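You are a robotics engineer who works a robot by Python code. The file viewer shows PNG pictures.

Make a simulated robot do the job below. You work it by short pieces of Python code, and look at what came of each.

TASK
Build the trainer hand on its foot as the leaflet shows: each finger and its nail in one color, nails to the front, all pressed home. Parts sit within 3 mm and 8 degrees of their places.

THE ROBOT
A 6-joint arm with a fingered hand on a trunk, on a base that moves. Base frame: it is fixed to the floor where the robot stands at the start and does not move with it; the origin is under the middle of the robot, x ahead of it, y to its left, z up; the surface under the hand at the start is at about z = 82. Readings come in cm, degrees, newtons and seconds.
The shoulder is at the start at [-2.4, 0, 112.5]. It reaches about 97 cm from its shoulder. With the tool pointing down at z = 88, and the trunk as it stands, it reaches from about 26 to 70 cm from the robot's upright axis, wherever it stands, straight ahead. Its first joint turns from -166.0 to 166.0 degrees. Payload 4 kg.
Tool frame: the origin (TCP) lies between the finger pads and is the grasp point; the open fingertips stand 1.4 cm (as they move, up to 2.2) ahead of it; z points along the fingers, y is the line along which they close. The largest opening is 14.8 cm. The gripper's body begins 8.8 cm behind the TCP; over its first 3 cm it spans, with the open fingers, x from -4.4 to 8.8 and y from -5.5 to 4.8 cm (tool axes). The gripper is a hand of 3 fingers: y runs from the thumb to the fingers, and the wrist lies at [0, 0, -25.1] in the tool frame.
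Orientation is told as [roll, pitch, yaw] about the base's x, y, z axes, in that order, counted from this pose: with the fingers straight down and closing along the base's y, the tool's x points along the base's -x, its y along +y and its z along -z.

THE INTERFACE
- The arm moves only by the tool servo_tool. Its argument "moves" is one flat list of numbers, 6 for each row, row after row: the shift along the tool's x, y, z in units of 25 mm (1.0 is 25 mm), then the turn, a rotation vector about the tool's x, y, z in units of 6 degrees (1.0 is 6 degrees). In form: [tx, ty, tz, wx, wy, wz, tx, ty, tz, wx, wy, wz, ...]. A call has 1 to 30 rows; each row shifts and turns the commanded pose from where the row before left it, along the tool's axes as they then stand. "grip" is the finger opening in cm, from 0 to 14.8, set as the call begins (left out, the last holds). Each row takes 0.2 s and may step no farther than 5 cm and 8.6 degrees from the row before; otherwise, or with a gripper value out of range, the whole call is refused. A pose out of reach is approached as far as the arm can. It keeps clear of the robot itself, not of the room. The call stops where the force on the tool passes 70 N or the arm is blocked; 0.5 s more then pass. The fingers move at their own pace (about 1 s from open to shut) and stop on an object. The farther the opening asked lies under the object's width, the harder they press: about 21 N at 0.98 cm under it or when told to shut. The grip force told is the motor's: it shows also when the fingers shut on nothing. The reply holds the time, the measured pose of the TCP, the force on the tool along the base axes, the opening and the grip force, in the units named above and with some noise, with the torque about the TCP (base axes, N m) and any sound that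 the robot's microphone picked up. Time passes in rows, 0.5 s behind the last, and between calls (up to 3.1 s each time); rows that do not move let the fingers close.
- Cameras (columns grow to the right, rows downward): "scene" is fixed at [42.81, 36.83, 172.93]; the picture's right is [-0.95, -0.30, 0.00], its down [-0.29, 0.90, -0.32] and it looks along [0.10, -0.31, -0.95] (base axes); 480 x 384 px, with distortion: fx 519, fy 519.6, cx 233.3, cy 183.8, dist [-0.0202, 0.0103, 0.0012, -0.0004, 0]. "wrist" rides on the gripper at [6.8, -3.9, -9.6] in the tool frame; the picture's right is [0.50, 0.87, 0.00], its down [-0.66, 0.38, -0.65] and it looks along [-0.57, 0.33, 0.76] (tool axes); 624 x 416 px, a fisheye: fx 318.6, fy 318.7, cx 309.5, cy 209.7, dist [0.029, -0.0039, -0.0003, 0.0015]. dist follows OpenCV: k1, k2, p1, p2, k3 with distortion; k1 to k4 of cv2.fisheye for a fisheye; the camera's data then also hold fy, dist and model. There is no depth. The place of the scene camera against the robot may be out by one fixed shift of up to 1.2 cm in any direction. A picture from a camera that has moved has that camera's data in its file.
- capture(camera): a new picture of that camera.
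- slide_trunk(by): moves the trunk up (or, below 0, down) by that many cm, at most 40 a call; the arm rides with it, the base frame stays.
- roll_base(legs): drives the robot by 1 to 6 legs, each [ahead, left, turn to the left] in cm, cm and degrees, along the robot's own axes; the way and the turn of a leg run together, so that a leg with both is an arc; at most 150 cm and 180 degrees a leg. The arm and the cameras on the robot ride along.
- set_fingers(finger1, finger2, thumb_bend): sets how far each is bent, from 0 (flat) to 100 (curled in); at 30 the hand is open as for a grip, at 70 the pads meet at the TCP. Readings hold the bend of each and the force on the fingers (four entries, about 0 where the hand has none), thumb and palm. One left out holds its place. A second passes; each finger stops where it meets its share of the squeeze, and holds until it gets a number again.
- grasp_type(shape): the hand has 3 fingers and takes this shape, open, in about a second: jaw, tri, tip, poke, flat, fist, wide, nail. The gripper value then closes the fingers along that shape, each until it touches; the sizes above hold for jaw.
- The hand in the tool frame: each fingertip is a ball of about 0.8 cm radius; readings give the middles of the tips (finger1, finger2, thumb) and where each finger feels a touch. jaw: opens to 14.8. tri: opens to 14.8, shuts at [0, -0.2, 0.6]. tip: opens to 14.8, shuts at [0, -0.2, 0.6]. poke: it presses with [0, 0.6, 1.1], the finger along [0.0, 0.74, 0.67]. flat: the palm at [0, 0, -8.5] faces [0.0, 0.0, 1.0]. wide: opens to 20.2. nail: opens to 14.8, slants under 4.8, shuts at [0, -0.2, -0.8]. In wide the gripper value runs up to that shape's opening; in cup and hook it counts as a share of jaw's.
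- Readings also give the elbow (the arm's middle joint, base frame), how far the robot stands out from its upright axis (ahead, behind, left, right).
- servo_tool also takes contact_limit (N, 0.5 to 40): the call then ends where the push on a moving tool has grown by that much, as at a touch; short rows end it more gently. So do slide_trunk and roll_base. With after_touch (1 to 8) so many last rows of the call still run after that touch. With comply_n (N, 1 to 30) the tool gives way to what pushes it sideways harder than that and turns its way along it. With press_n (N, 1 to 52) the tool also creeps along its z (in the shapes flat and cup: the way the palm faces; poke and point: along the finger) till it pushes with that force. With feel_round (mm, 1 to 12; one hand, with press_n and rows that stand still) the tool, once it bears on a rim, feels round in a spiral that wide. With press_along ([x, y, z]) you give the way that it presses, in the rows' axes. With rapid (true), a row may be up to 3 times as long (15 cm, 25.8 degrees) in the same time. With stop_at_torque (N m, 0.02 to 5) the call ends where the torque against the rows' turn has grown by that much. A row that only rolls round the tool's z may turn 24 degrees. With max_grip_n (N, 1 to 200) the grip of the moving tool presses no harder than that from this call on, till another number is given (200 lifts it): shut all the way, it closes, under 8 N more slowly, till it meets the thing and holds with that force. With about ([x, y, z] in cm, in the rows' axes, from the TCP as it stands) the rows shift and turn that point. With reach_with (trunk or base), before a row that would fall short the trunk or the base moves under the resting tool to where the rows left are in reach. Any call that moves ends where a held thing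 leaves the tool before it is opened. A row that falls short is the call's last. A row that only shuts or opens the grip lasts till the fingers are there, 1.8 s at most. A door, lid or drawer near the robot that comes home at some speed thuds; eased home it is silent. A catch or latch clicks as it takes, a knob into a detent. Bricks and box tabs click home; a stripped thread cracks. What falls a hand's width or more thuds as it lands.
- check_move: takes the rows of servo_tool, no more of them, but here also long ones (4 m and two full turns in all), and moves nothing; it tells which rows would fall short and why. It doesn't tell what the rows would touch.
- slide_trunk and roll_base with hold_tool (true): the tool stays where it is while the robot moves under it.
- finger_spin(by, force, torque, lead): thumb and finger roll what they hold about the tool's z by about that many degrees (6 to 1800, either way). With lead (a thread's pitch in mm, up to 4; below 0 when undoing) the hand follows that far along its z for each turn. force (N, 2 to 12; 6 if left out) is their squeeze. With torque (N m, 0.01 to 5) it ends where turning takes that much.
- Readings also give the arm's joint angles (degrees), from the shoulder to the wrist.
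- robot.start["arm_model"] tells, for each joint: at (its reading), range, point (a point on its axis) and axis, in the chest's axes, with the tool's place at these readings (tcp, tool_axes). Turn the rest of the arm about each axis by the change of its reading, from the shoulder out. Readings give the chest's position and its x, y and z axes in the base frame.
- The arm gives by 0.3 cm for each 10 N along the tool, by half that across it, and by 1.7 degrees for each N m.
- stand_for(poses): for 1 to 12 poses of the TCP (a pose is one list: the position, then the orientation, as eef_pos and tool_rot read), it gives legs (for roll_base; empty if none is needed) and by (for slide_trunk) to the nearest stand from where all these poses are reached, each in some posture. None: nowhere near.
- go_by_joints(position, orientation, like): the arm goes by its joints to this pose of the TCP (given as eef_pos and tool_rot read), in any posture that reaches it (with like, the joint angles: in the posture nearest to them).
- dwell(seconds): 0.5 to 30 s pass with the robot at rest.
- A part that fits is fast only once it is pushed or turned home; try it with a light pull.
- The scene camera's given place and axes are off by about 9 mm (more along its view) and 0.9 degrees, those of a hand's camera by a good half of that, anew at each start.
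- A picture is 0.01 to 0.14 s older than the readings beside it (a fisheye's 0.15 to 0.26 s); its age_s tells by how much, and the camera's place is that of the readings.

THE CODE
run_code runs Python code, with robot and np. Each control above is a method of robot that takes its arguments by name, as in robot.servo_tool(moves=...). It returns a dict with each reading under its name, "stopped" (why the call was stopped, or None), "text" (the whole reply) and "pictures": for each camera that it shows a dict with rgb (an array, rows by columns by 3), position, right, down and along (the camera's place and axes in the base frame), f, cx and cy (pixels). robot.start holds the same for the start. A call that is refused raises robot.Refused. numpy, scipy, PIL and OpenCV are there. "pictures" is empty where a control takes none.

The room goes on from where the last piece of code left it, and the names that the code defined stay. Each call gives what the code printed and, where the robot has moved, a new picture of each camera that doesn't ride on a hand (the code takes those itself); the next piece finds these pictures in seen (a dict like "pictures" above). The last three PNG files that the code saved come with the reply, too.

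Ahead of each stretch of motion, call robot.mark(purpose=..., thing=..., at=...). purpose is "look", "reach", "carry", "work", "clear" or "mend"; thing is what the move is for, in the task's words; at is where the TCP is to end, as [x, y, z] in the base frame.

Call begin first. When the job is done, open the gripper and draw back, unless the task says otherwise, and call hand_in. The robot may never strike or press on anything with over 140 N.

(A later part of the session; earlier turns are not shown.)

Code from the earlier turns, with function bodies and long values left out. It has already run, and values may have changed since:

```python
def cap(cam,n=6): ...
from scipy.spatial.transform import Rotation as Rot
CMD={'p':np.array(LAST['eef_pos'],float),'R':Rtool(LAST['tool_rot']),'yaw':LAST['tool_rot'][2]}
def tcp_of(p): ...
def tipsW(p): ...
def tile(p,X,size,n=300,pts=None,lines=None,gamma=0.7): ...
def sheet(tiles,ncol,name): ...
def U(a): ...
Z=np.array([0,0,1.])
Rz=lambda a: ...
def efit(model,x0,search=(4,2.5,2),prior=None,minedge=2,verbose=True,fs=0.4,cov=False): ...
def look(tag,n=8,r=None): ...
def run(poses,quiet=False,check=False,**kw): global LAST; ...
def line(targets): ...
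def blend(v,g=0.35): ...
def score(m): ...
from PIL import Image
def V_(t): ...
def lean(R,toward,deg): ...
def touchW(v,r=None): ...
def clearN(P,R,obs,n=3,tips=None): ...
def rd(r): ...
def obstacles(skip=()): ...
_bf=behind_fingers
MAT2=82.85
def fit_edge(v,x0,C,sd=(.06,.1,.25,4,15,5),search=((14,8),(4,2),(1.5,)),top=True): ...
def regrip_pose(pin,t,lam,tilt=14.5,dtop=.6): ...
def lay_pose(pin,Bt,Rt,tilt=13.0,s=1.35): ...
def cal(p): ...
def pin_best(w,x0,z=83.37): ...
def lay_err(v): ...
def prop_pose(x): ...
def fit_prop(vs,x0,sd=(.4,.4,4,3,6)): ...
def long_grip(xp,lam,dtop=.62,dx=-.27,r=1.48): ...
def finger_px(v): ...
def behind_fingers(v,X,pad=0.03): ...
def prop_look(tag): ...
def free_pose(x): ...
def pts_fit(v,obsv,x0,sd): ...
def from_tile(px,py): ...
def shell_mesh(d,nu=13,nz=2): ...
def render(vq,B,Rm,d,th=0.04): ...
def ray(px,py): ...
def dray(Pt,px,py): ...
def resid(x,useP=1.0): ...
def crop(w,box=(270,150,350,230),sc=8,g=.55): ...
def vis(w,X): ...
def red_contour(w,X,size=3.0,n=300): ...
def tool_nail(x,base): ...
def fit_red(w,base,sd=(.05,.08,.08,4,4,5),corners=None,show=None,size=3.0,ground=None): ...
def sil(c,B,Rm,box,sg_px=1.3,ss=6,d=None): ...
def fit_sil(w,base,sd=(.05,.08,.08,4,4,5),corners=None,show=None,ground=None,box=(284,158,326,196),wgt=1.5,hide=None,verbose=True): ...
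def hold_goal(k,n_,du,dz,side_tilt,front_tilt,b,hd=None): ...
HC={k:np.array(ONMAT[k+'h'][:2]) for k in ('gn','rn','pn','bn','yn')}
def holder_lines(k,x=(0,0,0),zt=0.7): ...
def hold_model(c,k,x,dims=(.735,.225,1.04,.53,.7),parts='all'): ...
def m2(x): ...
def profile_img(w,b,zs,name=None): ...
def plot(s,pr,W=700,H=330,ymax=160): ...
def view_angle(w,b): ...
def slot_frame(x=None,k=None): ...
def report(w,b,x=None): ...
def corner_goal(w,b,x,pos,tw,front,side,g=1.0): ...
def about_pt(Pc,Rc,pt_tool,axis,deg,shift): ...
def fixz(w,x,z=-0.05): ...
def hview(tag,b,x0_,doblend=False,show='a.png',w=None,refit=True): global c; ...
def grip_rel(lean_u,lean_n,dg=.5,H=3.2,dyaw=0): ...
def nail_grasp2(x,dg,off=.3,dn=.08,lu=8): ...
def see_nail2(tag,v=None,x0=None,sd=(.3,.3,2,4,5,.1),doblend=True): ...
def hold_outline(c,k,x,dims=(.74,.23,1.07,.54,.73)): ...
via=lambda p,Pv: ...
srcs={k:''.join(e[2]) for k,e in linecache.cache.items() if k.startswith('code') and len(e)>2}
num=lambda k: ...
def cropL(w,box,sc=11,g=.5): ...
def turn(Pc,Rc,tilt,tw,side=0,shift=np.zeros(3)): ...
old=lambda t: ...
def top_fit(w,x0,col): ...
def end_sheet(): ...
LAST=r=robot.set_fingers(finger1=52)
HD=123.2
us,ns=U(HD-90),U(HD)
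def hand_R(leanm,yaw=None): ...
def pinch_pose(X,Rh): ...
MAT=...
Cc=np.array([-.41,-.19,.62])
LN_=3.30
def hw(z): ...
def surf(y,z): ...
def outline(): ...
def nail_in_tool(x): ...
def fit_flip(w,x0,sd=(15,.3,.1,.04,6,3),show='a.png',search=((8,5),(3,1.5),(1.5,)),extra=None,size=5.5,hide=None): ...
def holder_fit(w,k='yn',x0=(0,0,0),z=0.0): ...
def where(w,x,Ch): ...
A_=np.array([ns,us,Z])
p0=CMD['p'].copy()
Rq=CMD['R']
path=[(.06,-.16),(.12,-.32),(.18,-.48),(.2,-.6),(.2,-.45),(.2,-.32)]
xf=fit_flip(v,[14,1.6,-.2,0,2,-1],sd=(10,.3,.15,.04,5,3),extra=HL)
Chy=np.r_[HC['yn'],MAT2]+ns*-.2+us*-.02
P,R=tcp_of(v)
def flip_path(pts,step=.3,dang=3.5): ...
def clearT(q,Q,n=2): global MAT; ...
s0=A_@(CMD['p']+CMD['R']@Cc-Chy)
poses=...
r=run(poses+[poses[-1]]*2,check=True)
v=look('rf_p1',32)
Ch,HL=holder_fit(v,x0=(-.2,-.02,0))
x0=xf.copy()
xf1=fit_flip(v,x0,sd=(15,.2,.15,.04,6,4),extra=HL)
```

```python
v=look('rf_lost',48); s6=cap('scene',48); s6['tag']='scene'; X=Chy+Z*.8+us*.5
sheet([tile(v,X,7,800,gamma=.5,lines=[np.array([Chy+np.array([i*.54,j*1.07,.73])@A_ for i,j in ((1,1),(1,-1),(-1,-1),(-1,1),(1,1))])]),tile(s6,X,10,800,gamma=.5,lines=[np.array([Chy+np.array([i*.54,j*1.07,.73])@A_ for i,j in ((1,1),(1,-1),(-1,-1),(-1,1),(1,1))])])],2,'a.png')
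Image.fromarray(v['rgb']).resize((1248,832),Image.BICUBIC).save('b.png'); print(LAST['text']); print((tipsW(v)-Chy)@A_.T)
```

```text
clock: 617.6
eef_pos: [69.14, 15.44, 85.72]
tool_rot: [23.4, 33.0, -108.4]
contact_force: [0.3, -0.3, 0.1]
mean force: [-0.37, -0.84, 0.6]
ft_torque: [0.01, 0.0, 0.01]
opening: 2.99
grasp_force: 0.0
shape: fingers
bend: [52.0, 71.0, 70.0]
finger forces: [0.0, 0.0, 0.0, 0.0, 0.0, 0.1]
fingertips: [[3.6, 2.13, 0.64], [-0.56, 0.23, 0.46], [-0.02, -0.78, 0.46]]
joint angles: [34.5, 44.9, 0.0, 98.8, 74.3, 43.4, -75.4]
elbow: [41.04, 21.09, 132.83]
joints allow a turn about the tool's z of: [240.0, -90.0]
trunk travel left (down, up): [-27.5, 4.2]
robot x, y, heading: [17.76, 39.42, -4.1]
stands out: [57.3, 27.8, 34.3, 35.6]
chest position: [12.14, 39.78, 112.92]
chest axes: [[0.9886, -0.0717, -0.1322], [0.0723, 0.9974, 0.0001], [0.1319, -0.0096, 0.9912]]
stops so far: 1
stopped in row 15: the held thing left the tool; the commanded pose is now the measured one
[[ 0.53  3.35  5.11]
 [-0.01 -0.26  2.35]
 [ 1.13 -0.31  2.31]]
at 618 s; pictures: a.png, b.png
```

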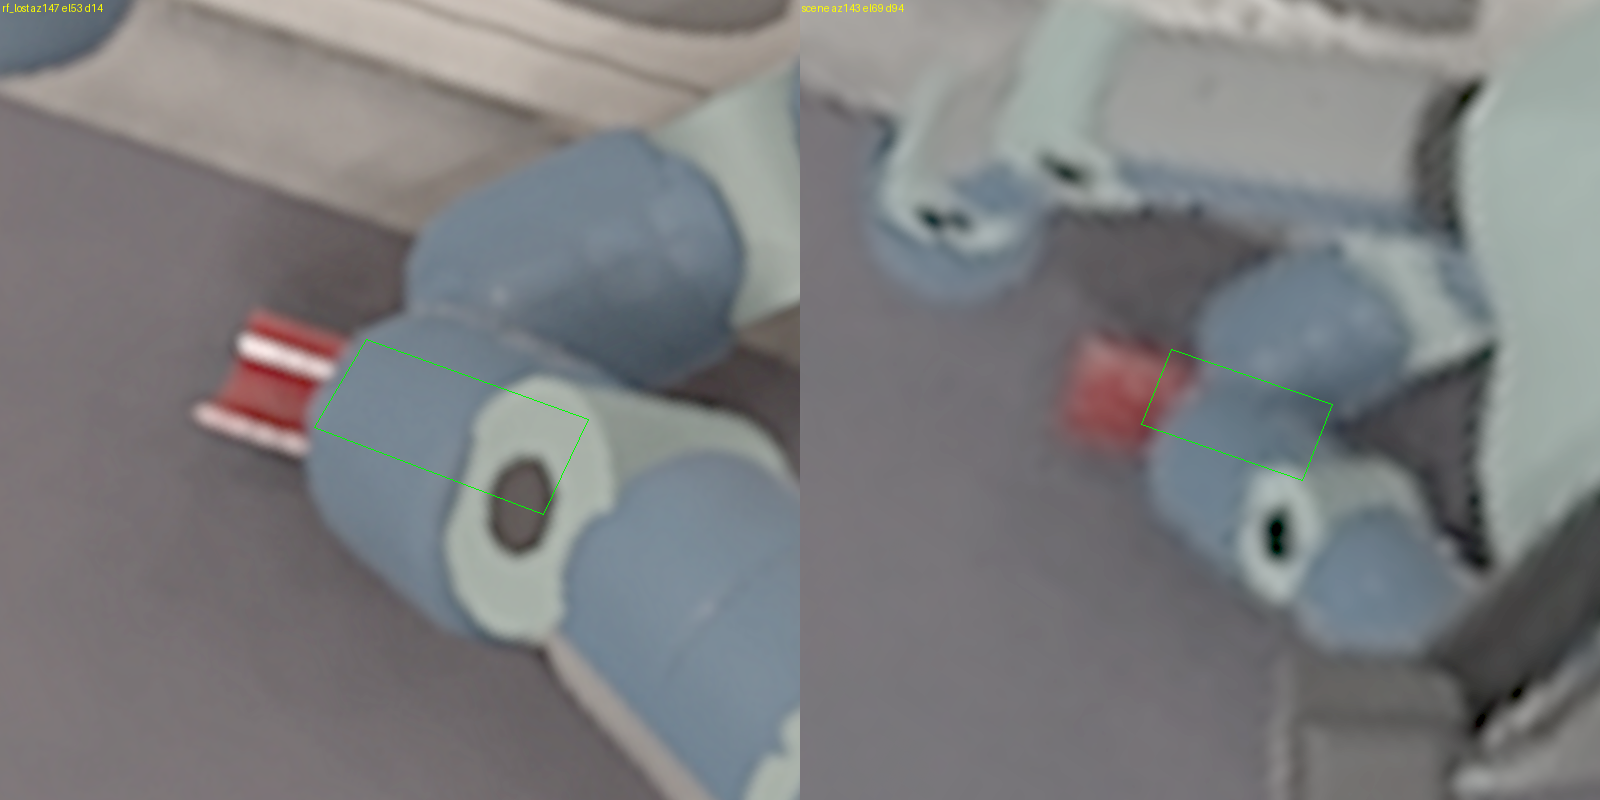

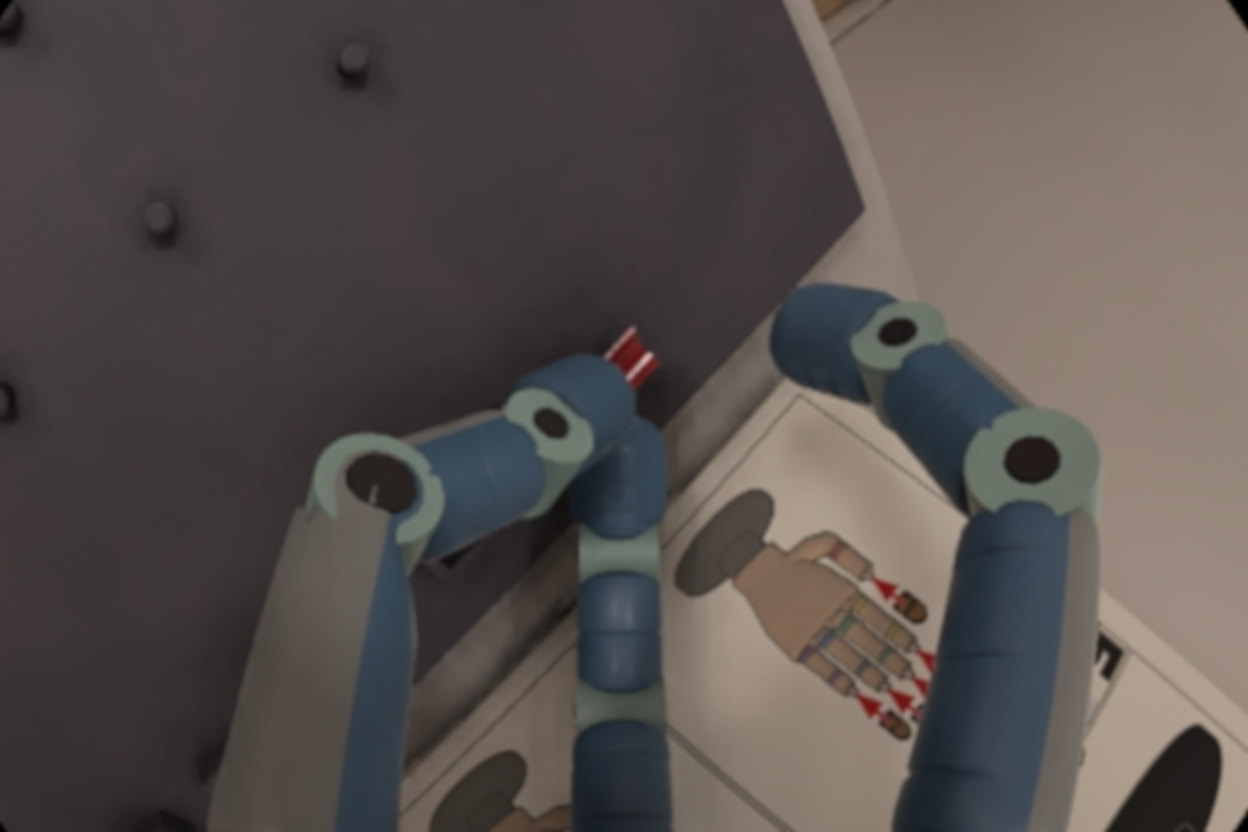

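```python
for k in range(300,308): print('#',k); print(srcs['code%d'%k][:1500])
for t in ('rn_scoop','rn_up','rn_up2','rn_overpin2'):
    r_=V_(t)['read']; print(t,r_['finger forces'],r_.get('touch'),r_['fingertips'])
```

```text
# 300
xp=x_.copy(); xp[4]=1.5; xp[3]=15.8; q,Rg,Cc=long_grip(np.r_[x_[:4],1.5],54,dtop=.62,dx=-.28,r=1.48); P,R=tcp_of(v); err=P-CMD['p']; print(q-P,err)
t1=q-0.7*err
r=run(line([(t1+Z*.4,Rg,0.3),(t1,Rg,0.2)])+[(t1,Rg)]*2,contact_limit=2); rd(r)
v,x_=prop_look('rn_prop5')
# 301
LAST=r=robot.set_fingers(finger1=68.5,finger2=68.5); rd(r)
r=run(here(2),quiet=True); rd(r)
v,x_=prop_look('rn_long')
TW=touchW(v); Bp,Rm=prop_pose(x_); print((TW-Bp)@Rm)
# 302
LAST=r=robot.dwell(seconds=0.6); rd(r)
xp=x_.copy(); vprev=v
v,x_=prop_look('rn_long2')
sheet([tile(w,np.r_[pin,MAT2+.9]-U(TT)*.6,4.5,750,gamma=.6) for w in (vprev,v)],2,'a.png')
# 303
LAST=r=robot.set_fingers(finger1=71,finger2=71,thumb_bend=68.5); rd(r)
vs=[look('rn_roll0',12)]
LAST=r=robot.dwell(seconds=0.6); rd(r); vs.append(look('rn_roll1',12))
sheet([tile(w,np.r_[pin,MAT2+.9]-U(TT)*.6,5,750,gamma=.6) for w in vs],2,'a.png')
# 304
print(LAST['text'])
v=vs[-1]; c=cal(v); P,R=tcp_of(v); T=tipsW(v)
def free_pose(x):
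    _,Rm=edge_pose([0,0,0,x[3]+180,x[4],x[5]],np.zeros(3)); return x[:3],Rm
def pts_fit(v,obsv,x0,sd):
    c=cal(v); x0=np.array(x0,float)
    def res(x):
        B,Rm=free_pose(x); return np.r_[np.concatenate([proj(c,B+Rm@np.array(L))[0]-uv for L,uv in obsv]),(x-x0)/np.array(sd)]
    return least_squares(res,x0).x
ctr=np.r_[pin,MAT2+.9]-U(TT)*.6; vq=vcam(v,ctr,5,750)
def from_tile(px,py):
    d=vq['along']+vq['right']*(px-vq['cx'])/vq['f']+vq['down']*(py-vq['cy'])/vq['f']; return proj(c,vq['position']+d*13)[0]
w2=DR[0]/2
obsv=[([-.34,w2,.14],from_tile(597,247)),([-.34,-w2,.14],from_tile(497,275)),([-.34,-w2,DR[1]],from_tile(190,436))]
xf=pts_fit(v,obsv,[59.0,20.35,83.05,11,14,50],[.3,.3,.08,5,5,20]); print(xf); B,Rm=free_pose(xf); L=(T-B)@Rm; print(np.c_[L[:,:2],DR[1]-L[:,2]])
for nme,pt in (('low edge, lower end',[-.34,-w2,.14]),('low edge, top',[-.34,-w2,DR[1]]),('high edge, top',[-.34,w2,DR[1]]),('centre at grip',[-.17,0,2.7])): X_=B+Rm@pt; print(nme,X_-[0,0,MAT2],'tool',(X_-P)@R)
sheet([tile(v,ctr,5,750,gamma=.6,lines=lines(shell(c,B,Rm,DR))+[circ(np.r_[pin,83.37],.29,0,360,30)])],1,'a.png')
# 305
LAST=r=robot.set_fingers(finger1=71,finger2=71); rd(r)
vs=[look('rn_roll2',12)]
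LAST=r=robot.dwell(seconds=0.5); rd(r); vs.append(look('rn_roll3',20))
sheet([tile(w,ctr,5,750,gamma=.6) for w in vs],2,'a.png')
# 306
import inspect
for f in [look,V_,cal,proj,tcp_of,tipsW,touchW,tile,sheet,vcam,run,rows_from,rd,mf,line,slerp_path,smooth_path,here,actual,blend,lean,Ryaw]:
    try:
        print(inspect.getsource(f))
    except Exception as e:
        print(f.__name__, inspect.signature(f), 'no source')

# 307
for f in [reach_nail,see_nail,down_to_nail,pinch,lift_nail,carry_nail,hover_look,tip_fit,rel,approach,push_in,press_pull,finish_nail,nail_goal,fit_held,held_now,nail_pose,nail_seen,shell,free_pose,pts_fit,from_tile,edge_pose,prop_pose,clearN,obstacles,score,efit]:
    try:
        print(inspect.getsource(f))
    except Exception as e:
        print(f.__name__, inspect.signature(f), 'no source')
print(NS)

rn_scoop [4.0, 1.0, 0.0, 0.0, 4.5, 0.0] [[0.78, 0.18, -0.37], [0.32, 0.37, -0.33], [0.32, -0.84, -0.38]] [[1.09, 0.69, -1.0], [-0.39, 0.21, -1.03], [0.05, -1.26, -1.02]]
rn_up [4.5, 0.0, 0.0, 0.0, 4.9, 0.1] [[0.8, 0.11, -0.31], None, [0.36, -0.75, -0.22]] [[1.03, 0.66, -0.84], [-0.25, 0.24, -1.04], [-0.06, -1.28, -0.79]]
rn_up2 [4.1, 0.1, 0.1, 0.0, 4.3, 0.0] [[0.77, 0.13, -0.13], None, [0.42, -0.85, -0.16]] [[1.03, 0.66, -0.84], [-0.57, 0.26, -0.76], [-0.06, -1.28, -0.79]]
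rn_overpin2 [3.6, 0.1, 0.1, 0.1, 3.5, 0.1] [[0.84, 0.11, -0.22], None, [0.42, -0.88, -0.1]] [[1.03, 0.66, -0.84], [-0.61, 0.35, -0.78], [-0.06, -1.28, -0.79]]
at 618 s; pictures: none, as the robot has not moved
```

```python
hand_R2=lambda th,ro,dy=0:lean(Rz(dy)@hand_R(th),HD+dy,ro)
F2=np.array([-.78,.46,.6])
def f2_pose(nsz,Rh): return Chy+np.array(nsz,float)@A_-Rh@F2,Rh
def tips_for(r1,r2,r3): return np.array([[.866*r1,.5*r1,.6],[-.866*r2,.5*r2,.6],[0,-r3,.6]])
def clearT(q,Q,n=2,tips=None):
    global MAT
    M0=MAT; MAT=MAT2; o={k:(a,b_,c_,d-.3) for k,(a,b_,c_,d) in obstacles().items()}; res=clearN(q,Q,o,n,tips=tips); MAT=M0; return res
q,Q=f2_pose([-.4,-.7,3.0],hand_R2(42,6)); tp=tips_for(2.9,.9,3.6)
print(q-CMD['p'],clearT(q,Q,4,tp),(tp@Q.T+q-Chy)@A_.T,'wrist',q-Q[:,2]*25.1,'now',CMD['p']-CMD['R'][:,2]*25.1)
poses=line([(q,Q,.3)]); robot.mark(purpose='mend',thing='red nail',at=(q-Z*1.45).tolist())
r=run(poses+[poses[-1]],check=True,max_grip_n=200); rd(r)
LAST=r=robot.set_fingers(finger1=59,finger2=69.6,thumb_bend=55); rd(r)
v=look('rg_hov',48); blend(v); s7=cap('scene',48); s7['tag']='scene'; X=Chy+Z*.8+us*.4
sheet([tile(v,X,5.5,900,gamma=.5),tile(s7,X,8,900,gamma=.5)],2,'a.png')
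```

```text
[-0.42 -0.28  0.71] [('mat', 0.83), ('ynh', 1.48), ('bnh', 2.22), ('leaflet', 3.15)] [[ 0.7   1.77  5.12]
 [-0.39 -0.7   3.  ]
 [ 3.35 -1.78  1.63]] wrist [ 53.66   7.68 105.04] now [ 55.78   6.75 105.09]
t 618.7 [68.71, 15.35, 86.31] [30.6, 30.7, -104.6] F [-0.2, 0.5, 0.0] open 2.99 ff [0.1, 0.1, 0.0]  | 
t 618.7 bend [52.0, 71.0, 70.0] ff [0.1, 0.1, 0.0] tips [[3.6, 2.13, 0.64], [-0.56, 0.23, 0.46], [-0.02, -0.78, 0.46]] touch None None None
t 619.8 bend [59.0, 69.0, 55.0] ff [0.0, 0.1, 0.0] tips [[2.52, 1.51, 0.64], [-0.87, 0.5, 0.61], [-0.01, -3.54, 0.55]] touch None [0.16, -0.15, 0.08] None
pose err [-0.12  0.06 -0.13] [-0.12 -0.23  0.08]
at 620 s; pictures: scene, a.png
```

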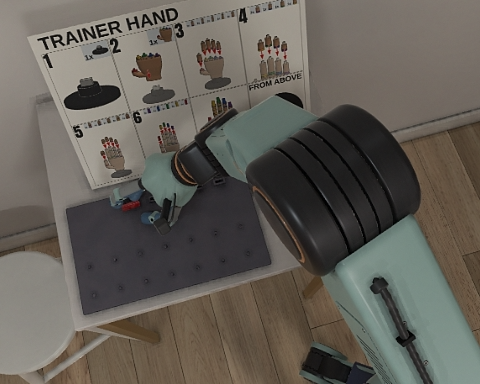

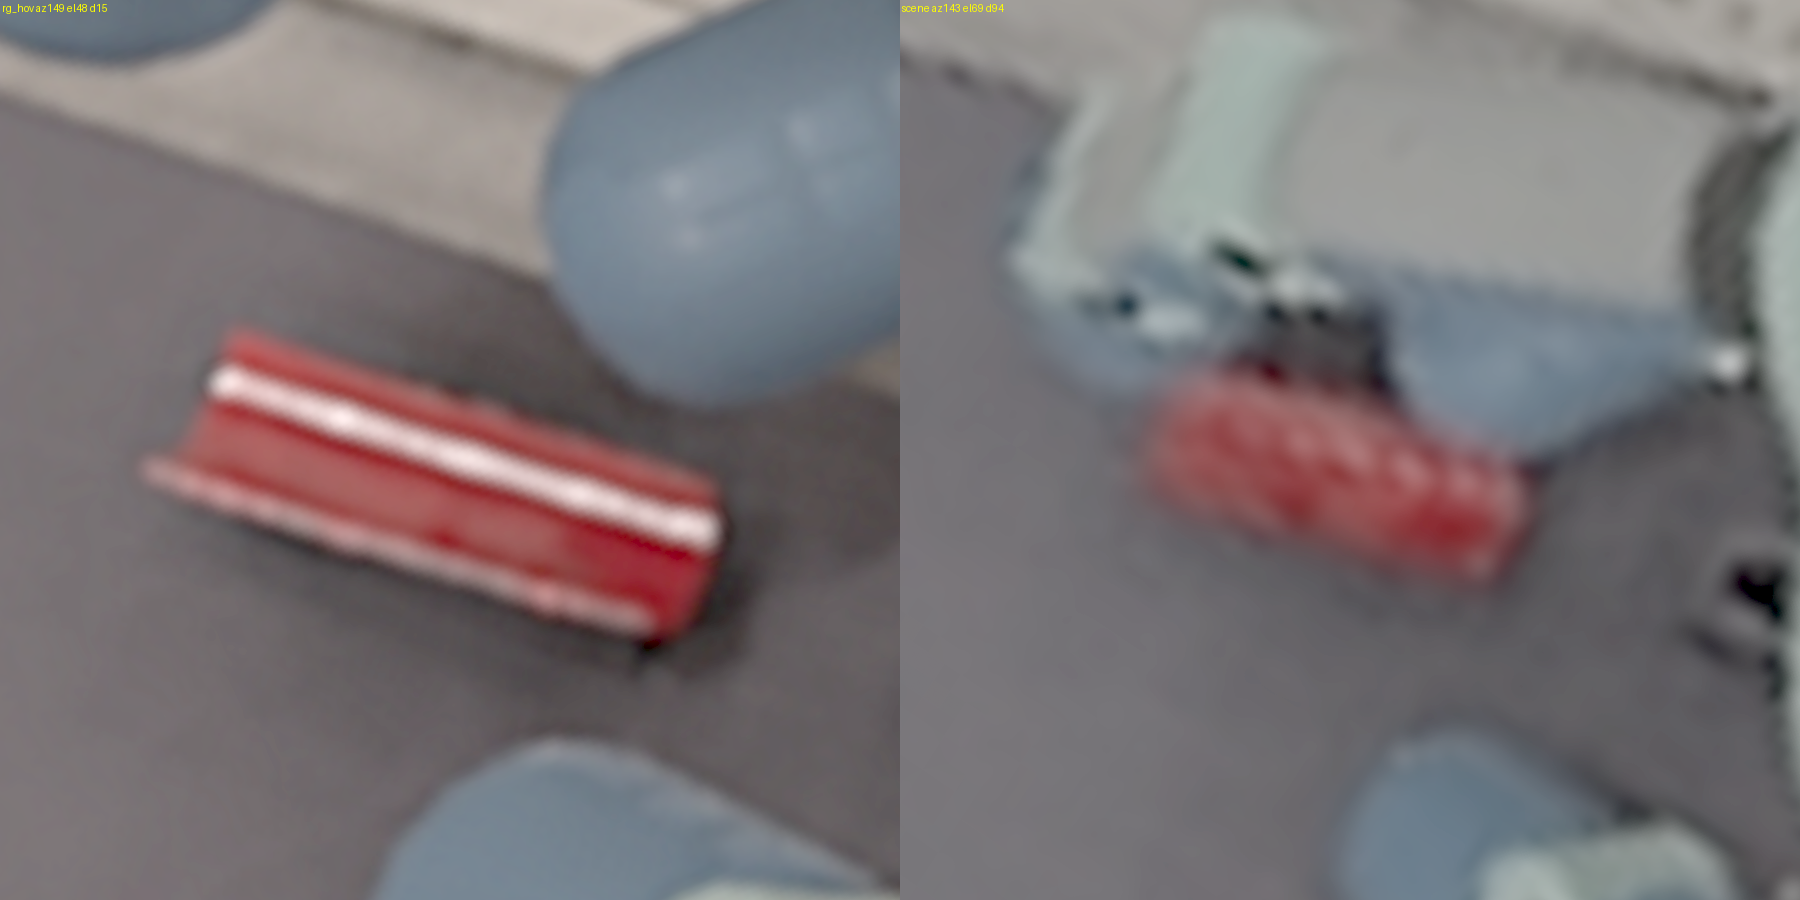

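```python
def lie_pose(x,flip=False):
    """x: n, s of the belly at the +s end, z, yaw, roll (front wing up), pitch (the -s end up)"""
    ez=-us; ex=-Z; Rm=np.c_[ex,np.cross(ez,ex),ez]
    Rm=Rz(x[3])@Rot.from_rotvec(np.cross(ez,Z)*np.radians(x[5])).as_matrix()@Rot.from_rotvec(np.cross(ns,Z)*np.radians(x[4])).as_matrix()@Rm
    B=Chy+np.array(x[:3])@A_
    if flip: B=B+Rm[:,2]*LN_; Rm=Rm@np.diag([1,-1,-1])
    return B,Rm
def fit_lie(w,x0,sd,flip=False,search=((8,5),(3,1.5),(1.5,)),key='r',use=(0,1,2,3),pad=.12):
    c=cal(w); x0=np.array(x0,float); x=x0.copy(); O=outline()
    def mod(x,W=None):
        B,Rm=lie_pose(x,flip); m=[(c,O[i]@Rm.T+B,B+Rm@[-.15,0,1.6],key) for i in use]
        return m if W is None else [it+(k_,) for it,k_ in zip(m,W)]
    for sr in search:
        W=[(1.*(~_bf(w,it[1],pad)) if w['model']=='fisheye' else 1.*(~behind_scene(it[1]))) for it in mod(x)]
        x=efit(lambda x:mod(x,W),x,search=sr,prior=lambda x:(x-x0)/np.array(sd)*.6,minedge=1.5,verbose=False)
    m=mod(x,W); print('n %.2f s %.2f z %.2f yaw %.1f roll %.1f pitch %.1f'%tuple(x),'score %.0f/%.0f'%(score(m),sum(k_.sum() for k_ in W)),[round(score([it]),1) for it in m])
    return x,[it[1] for it in m]
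HB=lambda C_=None:[np.array([(Chy if C_ is None else C_)+np.array([i*.54,j*1.07,.73])@A_ for i,j in ((1,1),(1,-1),(-1,-1),(-1,1),(1,1))])]
xa,La=fit_lie(v,[.3,2.1,.76,0,0,0],[.4,.4,.02,6,15,2]); xb,Lb=fit_lie(v,[.3,2.1,.76,0,0,0],[.4,.4,.02,6,15,2],flip=True)
X=Chy+Z*.8+us*.4
sheet([tile(v,X,4.6,800,gamma=.5,lines=La+HB()),tile(v,X,4.6,800,gamma=.5,lines=Lb)],2,'a.png')
Image.fromarray(crop(v,(170,100,470,330),4,.55)).save('b.png')
B,Rm=lie_pose(xa)
for nm,L in (('back edge',None),):
    for sg_ in (1,-1): print([(A_@(B+Rm@surf([sg_*hw(z_)],z_)[0]-Chy)).round(2) for z_ in (0,1.6,2.7,3.16)])
```

```text
n 0.53 s 1.91 z 0.76 yaw 4.0 roll 1.4 pitch 0.3 score 84/102 [np.float64(31.1), np.float64(26.3), np.float64(12.3), np.float64(13.9)]
n 0.48 s 1.92 z 0.76 yaw 1.3 roll 1.6 pitch 1.2 score 82/102 [np.float64(26.5), np.float64(29.9), np.float64(13.5), np.float64(12.3)]
[array([-0.09,  1.96,  1.03]), array([-0.2 ,  0.36,  1.04]), array([-0.24, -0.74,  1.01]), array([-0.24, -1.2 ,  0.99])]
[array([1.14, 1.87, 1.06]), array([1.03, 0.28, 1.07]), array([ 0.92, -0.82,  1.04]), array([ 0.86, -1.28,  1.02])]
at 620 s; pictures: a.png, b.png
```

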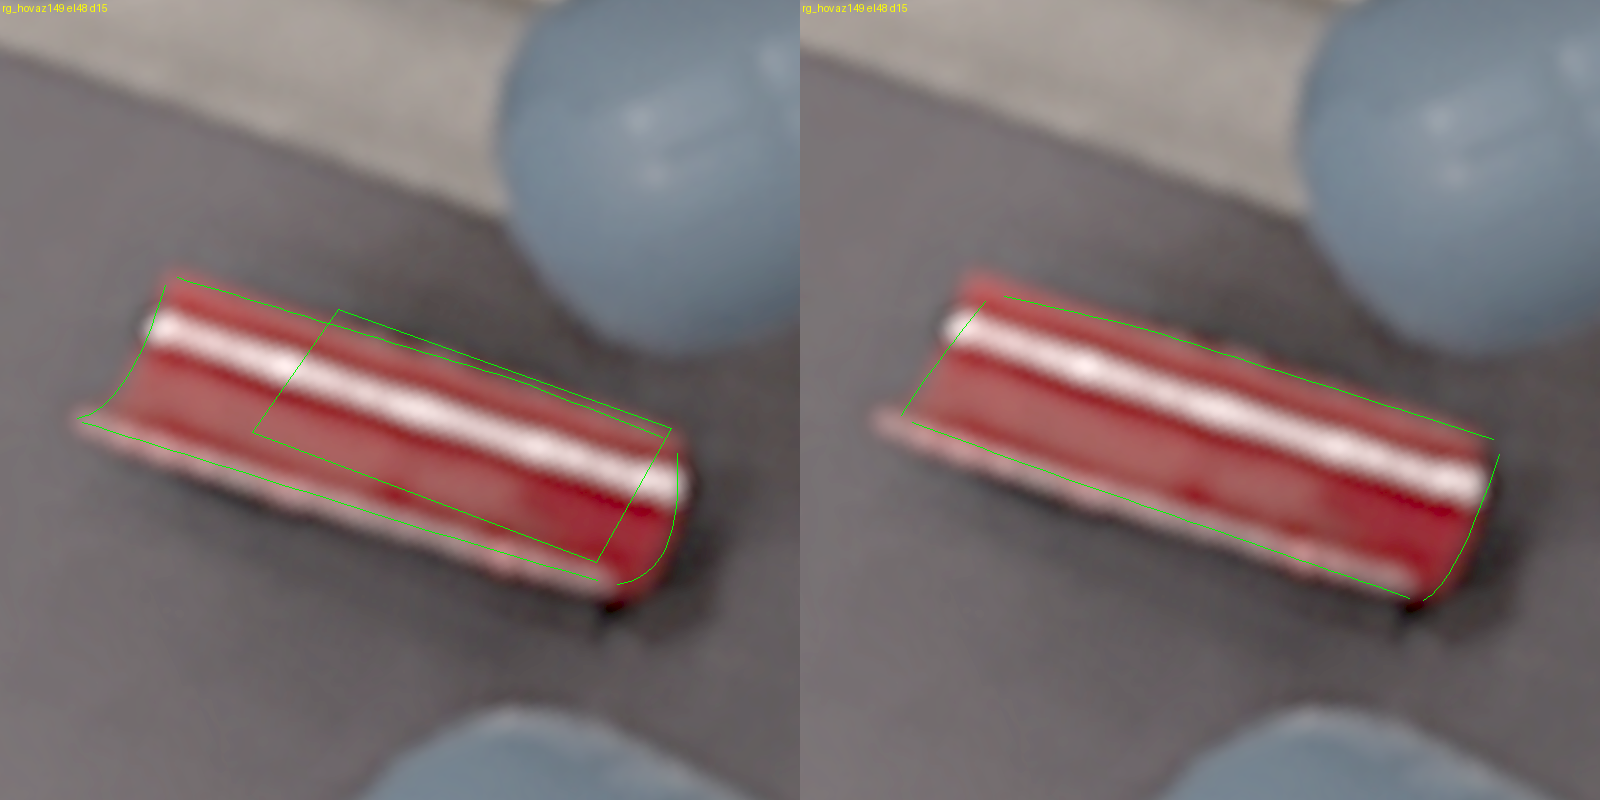

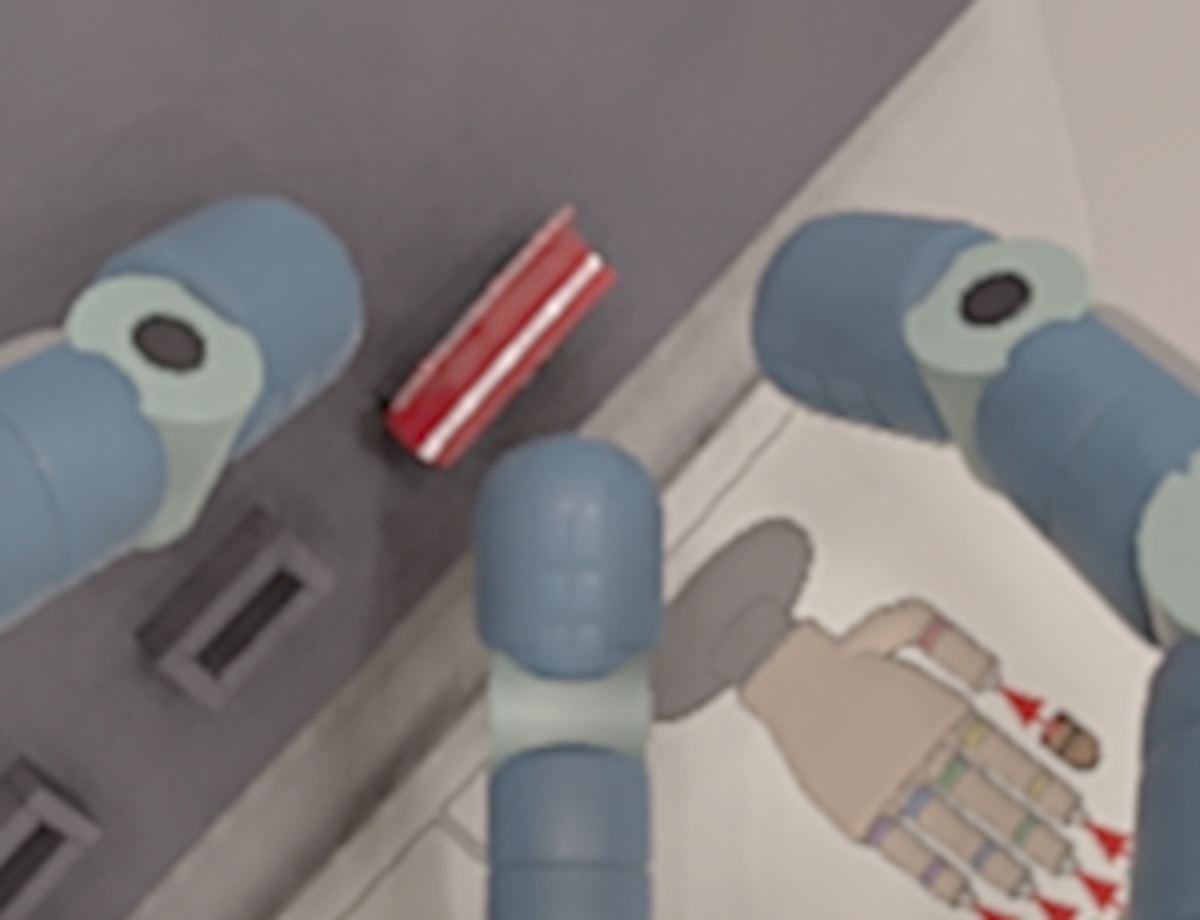

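```python
c=cal(v); hd_=123.7
def row_model(y,W=None):
    out=[]
    for j in (1,2):
        C_=Chy+ns*y[0]+us*y[1]-U(33.7+y[2])*4.02*j+Z*(.73+y[3]); a,u=U(hd_+y[2]),U(hd_-90+y[2]); p=lambda i,k,dz=0:C_+u*i+a*k+Z*dz; seg=lambda A1,B1,n=14:np.linspace(A1,B1,n); l,w,L,Wd=.74,.23,1.07,.54
        out+=[(c,seg(p(-l+.1,w),p(l-.1,w),20),C_,'dark'),(c,seg(p(-l+.1,-w),p(l-.1,-w),20),C_,'dark'),(c,seg(p(l,w-.06),p(l,-w+.06),8),C_,'dark'),(c,seg(p(-l,w-.06),p(-l,-w+.06),8),C_,'dark'),(c,seg(p(-L+.1,Wd),p(L-.1,Wd),20),C_,'lum')]
    return [it+(1.0,) for it in out]
yr=efit(row_model,np.zeros(4),search=(6,4,2),prior=lambda y:y/np.array([.4,.4,.3,.01])*.6,minedge=.8)
Ch=Chy+ns*yr[0]+us*yr[1]
fm=v['rgb'].astype(np.float32); v['_mR']=fm[...,0]*1.0
xa,La=fit_lie(v,[.5,1.95,.76,3,0,0],[.4,.4,.02,6,10,1],key='R')
X=Chy+Z*.8-us*1.5
sheet([tile(v,X,9,1100,gamma=.5,lines=La+HB(Ch)+[it[1] for it in row_model(yr)])],1,'a.png')
B,Rm=lie_pose(xa)
for sg_ in (1,-1): print([(A_@(B+Rm@surf([sg_*hw(z_)],z_)[0]-Ch)).round(2) for z_ in (0,1.6,2.7,3.16)])
print('tips',(tipsW(v)-Ch)@A_.T)
```

```text
fit [ 0.05 -0.05 -0.41 -0.  ] n 136/152 med|e| 0.13
n 0.77 s 1.90 z 0.76 yaw 4.1 roll 12.5 pitch 0.6 score 92/102 [np.float64(33.9), np.float64(33.4), np.float64(8.8), np.float64(16.2)]
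[array([0.06, 2.01, 0.91]), array([-0.04,  0.41,  0.92]), array([-0.08, -0.69,  0.91]), array([-0.08, -1.15,  0.9 ])]
[array([1.27, 1.92, 1.18]), array([1.15, 0.33, 1.18]), array([ 1.05, -0.77,  1.16]), array([ 0.99, -1.23,  1.13])]
tips [[ 0.72  1.82  4.98]
 [-0.42 -0.75  2.83]
 [ 3.37 -1.8   1.55]]
at 620 s; pictures: a.png
```

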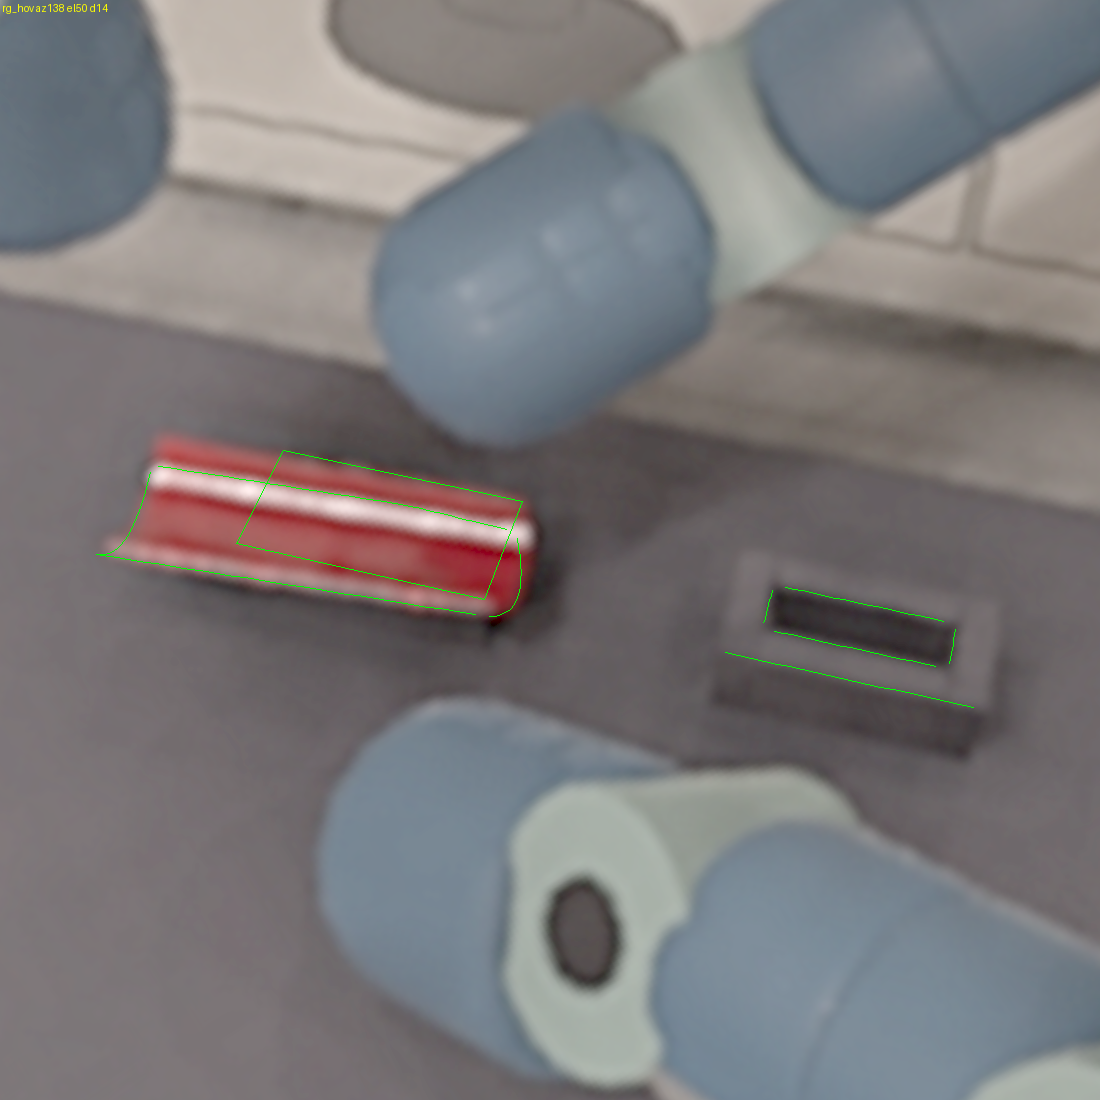

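```python
xa,La=fit_lie(v,[.5,1.95,.76,3,0,0],[.4,.4,.02,6,10,1])
def edge_at(x,sg_=1,z_=2.7): B,Rm=lie_pose(x); return A_@(B+Rm@surf([sg_*hw(z_)],z_)[0]-Chy)
Eb=edge_at(xa); print('back edge',Eb,'front edge',edge_at(xa,-1))
F2=np.array([-.85,.49,.6]); P,R=tcp_of(v); err=P-CMD['p']
LAST=r=robot.set_fingers(thumb_bend=63.5); rd(r)
Rh=hand_R2(42,5,2); q,Q=f2_pose([Eb[0]-.03-.17,Eb[1],2.05],Rh); q=q-.5*err
print(clearT(q-Z*.55,Q,4),(np.array(r['fingertips'])@Q.T+q-Z*.55-Chy)@A_.T)
r=run(line([(q+Z*.25,Q,.3),(q,Q,.15)])+[(q,Q)]*2,contact_limit=2,max_grip_n=4); rd(r)
v=look('rg_above',48); xa,La=fit_lie(v,xa,[.15,.15,.02,2,5,1]); print('edge',edge_at(xa),'tips',(tipsW(v)-Chy)@A_.T,'cmd f2',A_@(CMD['p']+CMD['R']@F2-Chy))
def ball(w,C_,r=.8):
    a=C_-cal(w)['position']; a/=np.linalg.norm(a); e1=np.cross(a,Z); e1/=np.linalg.norm(e1); e2=np.cross(a,e1); t=np.linspace(0,2*np.pi,60); return C_+r*(np.outer(np.cos(t),e1)+np.outer(np.sin(t),e2))
X=Chy+Z*1.2+us*.1
sheet([tile(v,X,5,800,gamma=.5),tile(v,X,5,800,gamma=.5,lines=La+[ball(v,t_) for t_ in tipsW(v)[1:]])],2,'a.png')
```

```text
n 0.53 s 1.91 z 0.76 yaw 4.2 roll 1.4 pitch 0.1 score 84/102 [np.float64(31.1), np.float64(26.4), np.float64(12.3), np.float64(13.9)]
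back edge [-0.25 -0.74  1.  ] front edge [ 0.91 -0.82  1.03]
t 620.7 bend [59.0, 69.0, 63.0] ff [0.0, 0.0, 0.0] tips [[2.52, 1.51, 0.64], [-0.87, 0.5, 0.61], [0.01, -2.14, 0.6]] touch None [0.28, 0.05, -0.03] None
[('ynh', 0.02), ('mat', 0.08), ('bnh', 1.31), ('leaflet', 2.16)] [[ 0.69  1.8   3.71]
 [-0.5  -0.72  1.53]
 [ 2.14 -1.28  0.88]]
t 622.1 [68.66, 15.36, 85.68] [29.4, 31.3, -102.9] F [-0.2, -0.6, -0.4] open 2.83 ff [0.0, 0.0, 0.1]  | mean force: [-0.24, -0.05, -0.36]
t 622.1 bend [59.0, 69.0, 63.0] ff [0.0, 0.0, 0.1] tips [[2.52, 1.51, 0.64], [-0.87, 0.5, 0.61], [0.01, -2.14, 0.6]] touch None [-0.24, -0.05, -0.36] None
n 0.49 s 1.92 z 0.76 yaw 3.7 roll -2.7 pitch -0.2 score 59/82 [np.float64(18.6), np.float64(18.7), np.float64(11.5), np.float64(9.9)]
edge [-0.25 -0.74  1.03] tips [[ 0.87  1.72  4.29]
 [-0.32 -0.81  2.12]
 [ 2.33 -1.39  1.48]] cmd f2 [-0.48 -0.72  2.09]
at 622 s; pictures: scene, a.png
```

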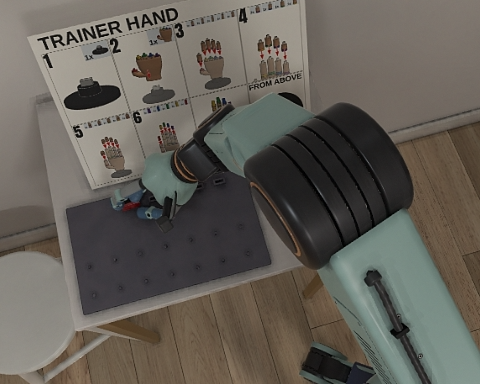

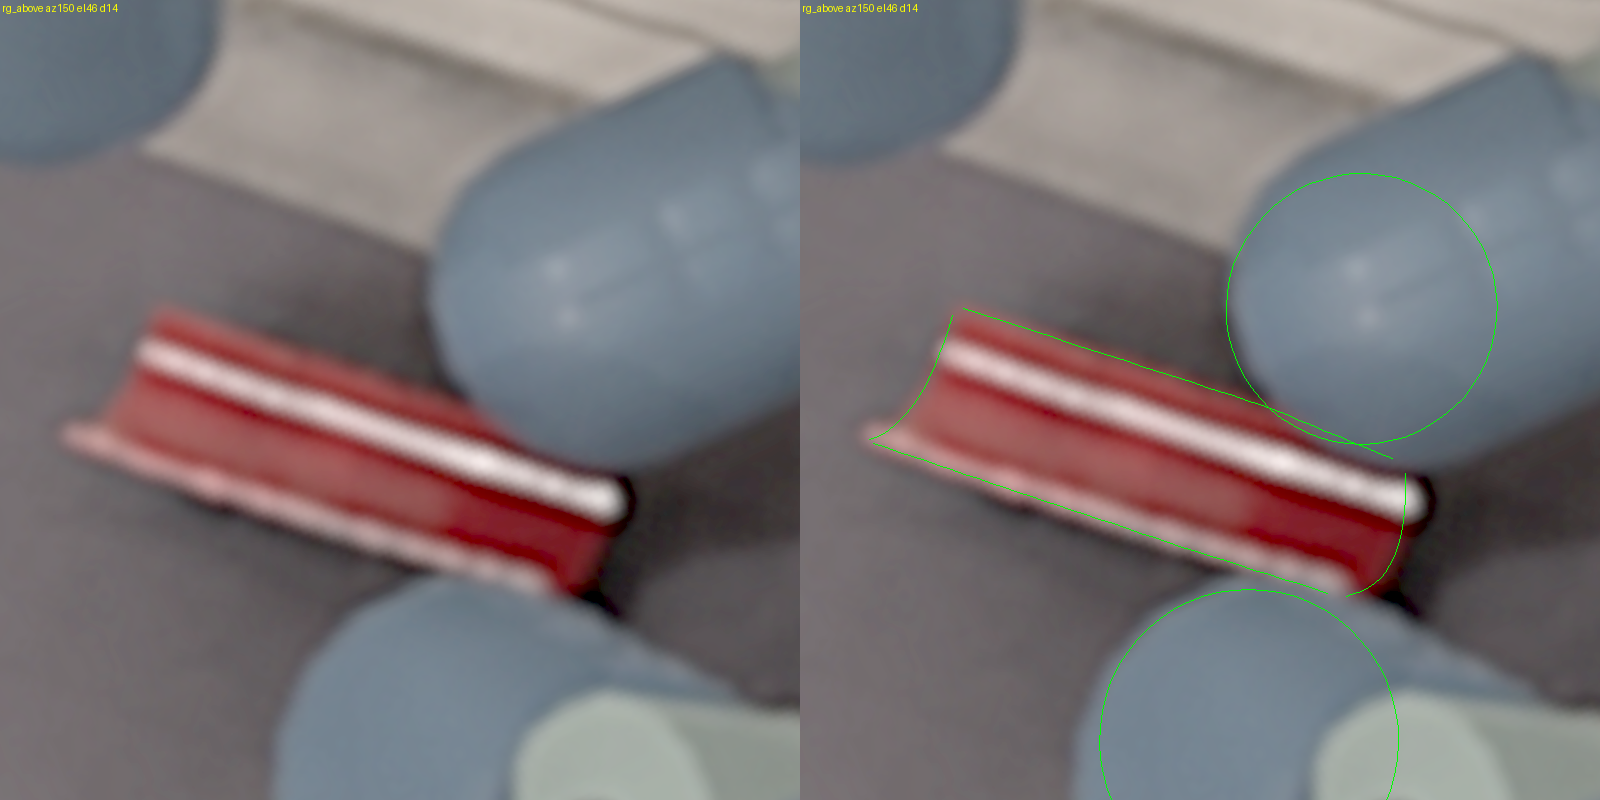

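```python
p0=CMD['p'].copy(); Rq=CMD['R']; q1=p0-ns*.16+us*.06-Z*.12; q2=q1-Z*.62
r=run([(q1,Rq)]*2+line([(q1,Rq,1),(q2,Rq,.09)])[1:]+[(q2,Rq)]*2,contact_limit=2); rd(r)
v=look('rg_pin',48); x0=xa.copy(); x0[0]-=.1; x0[2]=.85; x0[4]=30
xr_,La=fit_lie(v,x0,[.25,.1,.1,4,20,2]); print('edges',edge_at(xr_),edge_at(xr_,-1),'tips',(tipsW(v)-Chy)@A_.T,'cmd f2',A_@(CMD['p']+CMD['R']@F2-Chy))
if r.get('touch'): print((touchW(v)-Chy)@A_.T)
sheet([tile(v,X,5,800,gamma=.5),tile(v,X,5,800,gamma=.5,lines=La+[ball(v,t_) for t_ in tipsW(v)[1:]])],2,'a.png')
```

```text
t 624.3 [68.88, 15.01, 85.23] [29.4, 31.2, -102.9] F [-0.1, -0.7, 1.3] open 2.86 ff [0.0, 1.6, 0.1] STOP stopped in row 8: the force on the tool changed by as much a | touch: [-, [-0.93, -0.02, 1.44], -]
t 624.3 bend [59.0, 69.0, 63.0] ff [0.0, 1.6, 0.1] tips [[2.52, 1.51, 0.64], [-0.84, 0.55, 0.48], [0.01, -2.14, 0.6]] touch [-, [-0.93, -0.02, 1.44], -] None stopped in row 8: the force on the tool changed by as much as was asked; the commanded pose now lies on the row's line, as far along as the tool got
n 0.28 s 2.01 z 0.88 yaw 2.2 roll 23.2 pitch -1.5 score 51/94 [np.float64(23.5), np.float64(9.9), np.float64(9.6), np.float64(7.5)]
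edges [-0.46 -0.66  0.81] [ 0.61 -0.71  1.27] tips [[ 0.48  1.81  3.83]
 [-0.73 -0.77  1.8 ]
 [ 1.93 -1.29  1.02]] cmd f2 [-0.64 -0.66  1.68]
[[-0.36 -0.42  0.8 ]]
at 624 s; pictures: scene, a.png
```

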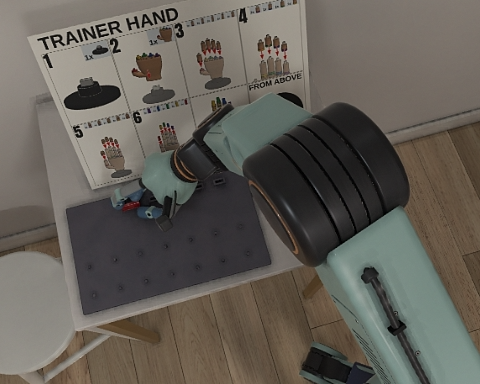

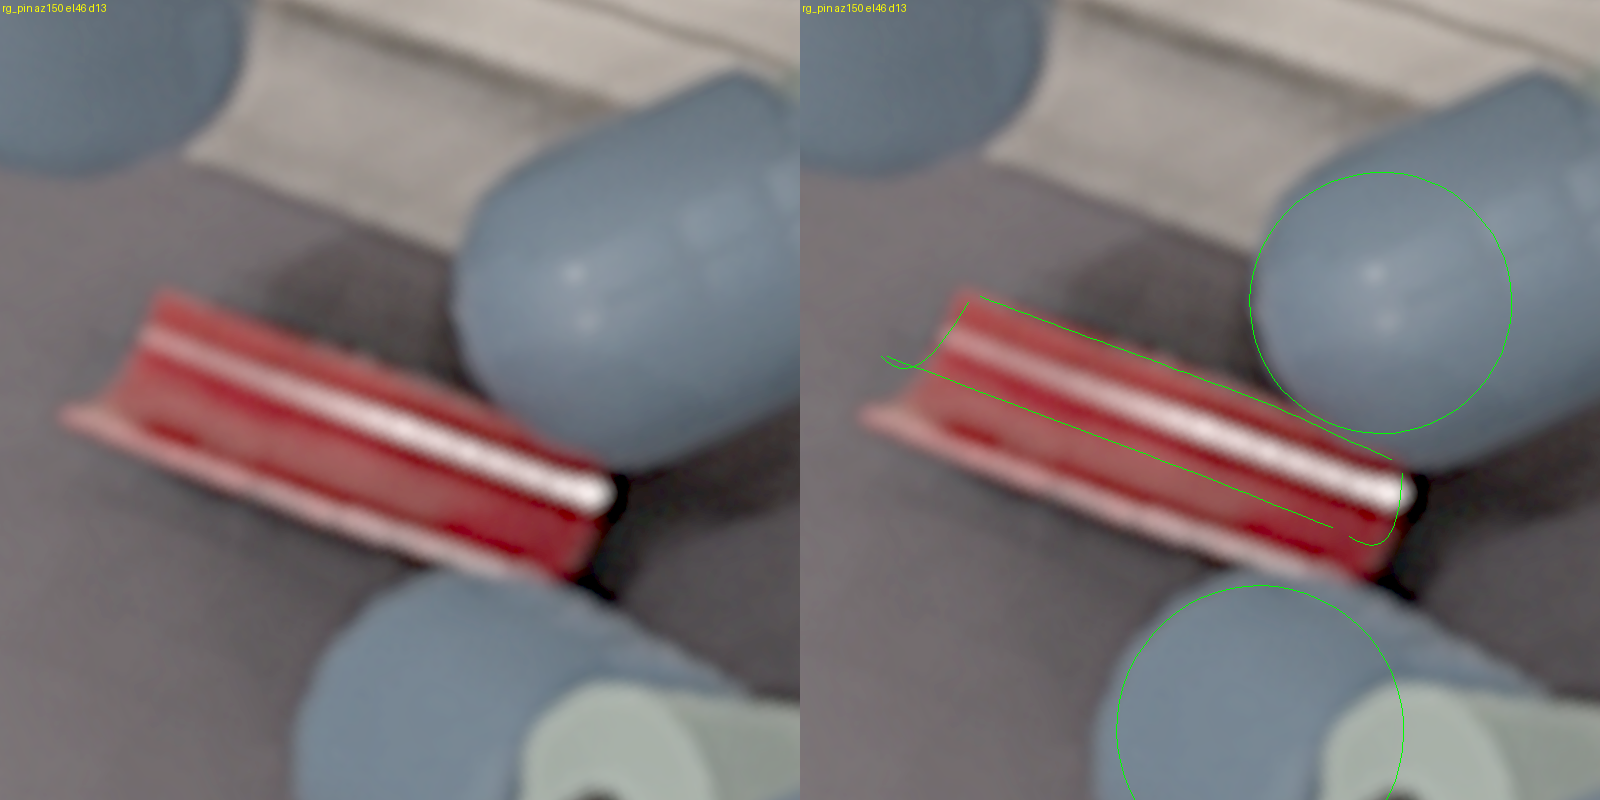

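```python
TS=[r['touch'][1]]; PS=[tcp_of(v)[0]]
for i in range(2):
    LAST=r=robot.dwell(seconds=0.5); rd(r); PS.append(np.array(r['eef_pos']))
    if r.get('touch'): TS.append(r['touch'][1])
v=look('rg_pin',48); P,R=tcp_of(v); Pm=np.mean(PS+[P],0); CN=np.mean(TS,0); print(TS,CN,'corner',A_@(Pm+R@CN-Chy),'f2',A_@(Pm+R@F2-Chy),'pose off mean',A_@(P-Pm))
xr_,La=fit_lie(v,xa,[.15,.1,.02,3,6,1]); print('edges',edge_at(xr_,1,2.35),edge_at(xr_,-1,2.35))
sheet([tile(V_('rg_above'),X,4.5,700,gamma=.5),tile(v,X,4.5,700,gamma=.5,lines=La+HB(Ch),pts=[Pm+R@CN])],2,'a.png')
```

```text
t 624.8 bend [59.0, 69.0, 63.0] ff [0.0, 1.7, 0.0] tips [[2.52, 1.51, 0.64], [-0.78, 0.57, 0.63], [0.01, -2.14, 0.6]] touch [-, [-0.86, -0.05, 1.47], -] [-0.06, -0.05, 1.72] None
t 625.3 bend [59.0, 69.0, 63.0] ff [0.1, 1.9, 0.1] tips [[2.52, 1.51, 0.64], [-0.78, 0.57, 0.63], [0.01, -2.14, 0.6]] touch [-, [-0.92, -0.03, 1.51], -] [-0.16, 0.08, 1.74] None
[[-0.93, -0.02, 1.44], [-0.86, -0.05, 1.47], [-0.92, -0.03, 1.51]] [-0.9  -0.03  1.47] corner [-0.34 -0.41  0.81] f2 [-0.7  -0.74  1.7 ] pose off mean [-0.    0.01 -0.01]
n 0.38 s 2.01 z 0.77 yaw 2.2 roll -3.3 pitch -0.3 score 64/83 [np.float64(21.1), np.float64(21.5), np.float64(11.4), np.float64(10.4)]
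edges [-0.29 -0.32  1.06] [ 0.91 -0.36  0.99]
at 625 s; pictures: scene, a.png
```

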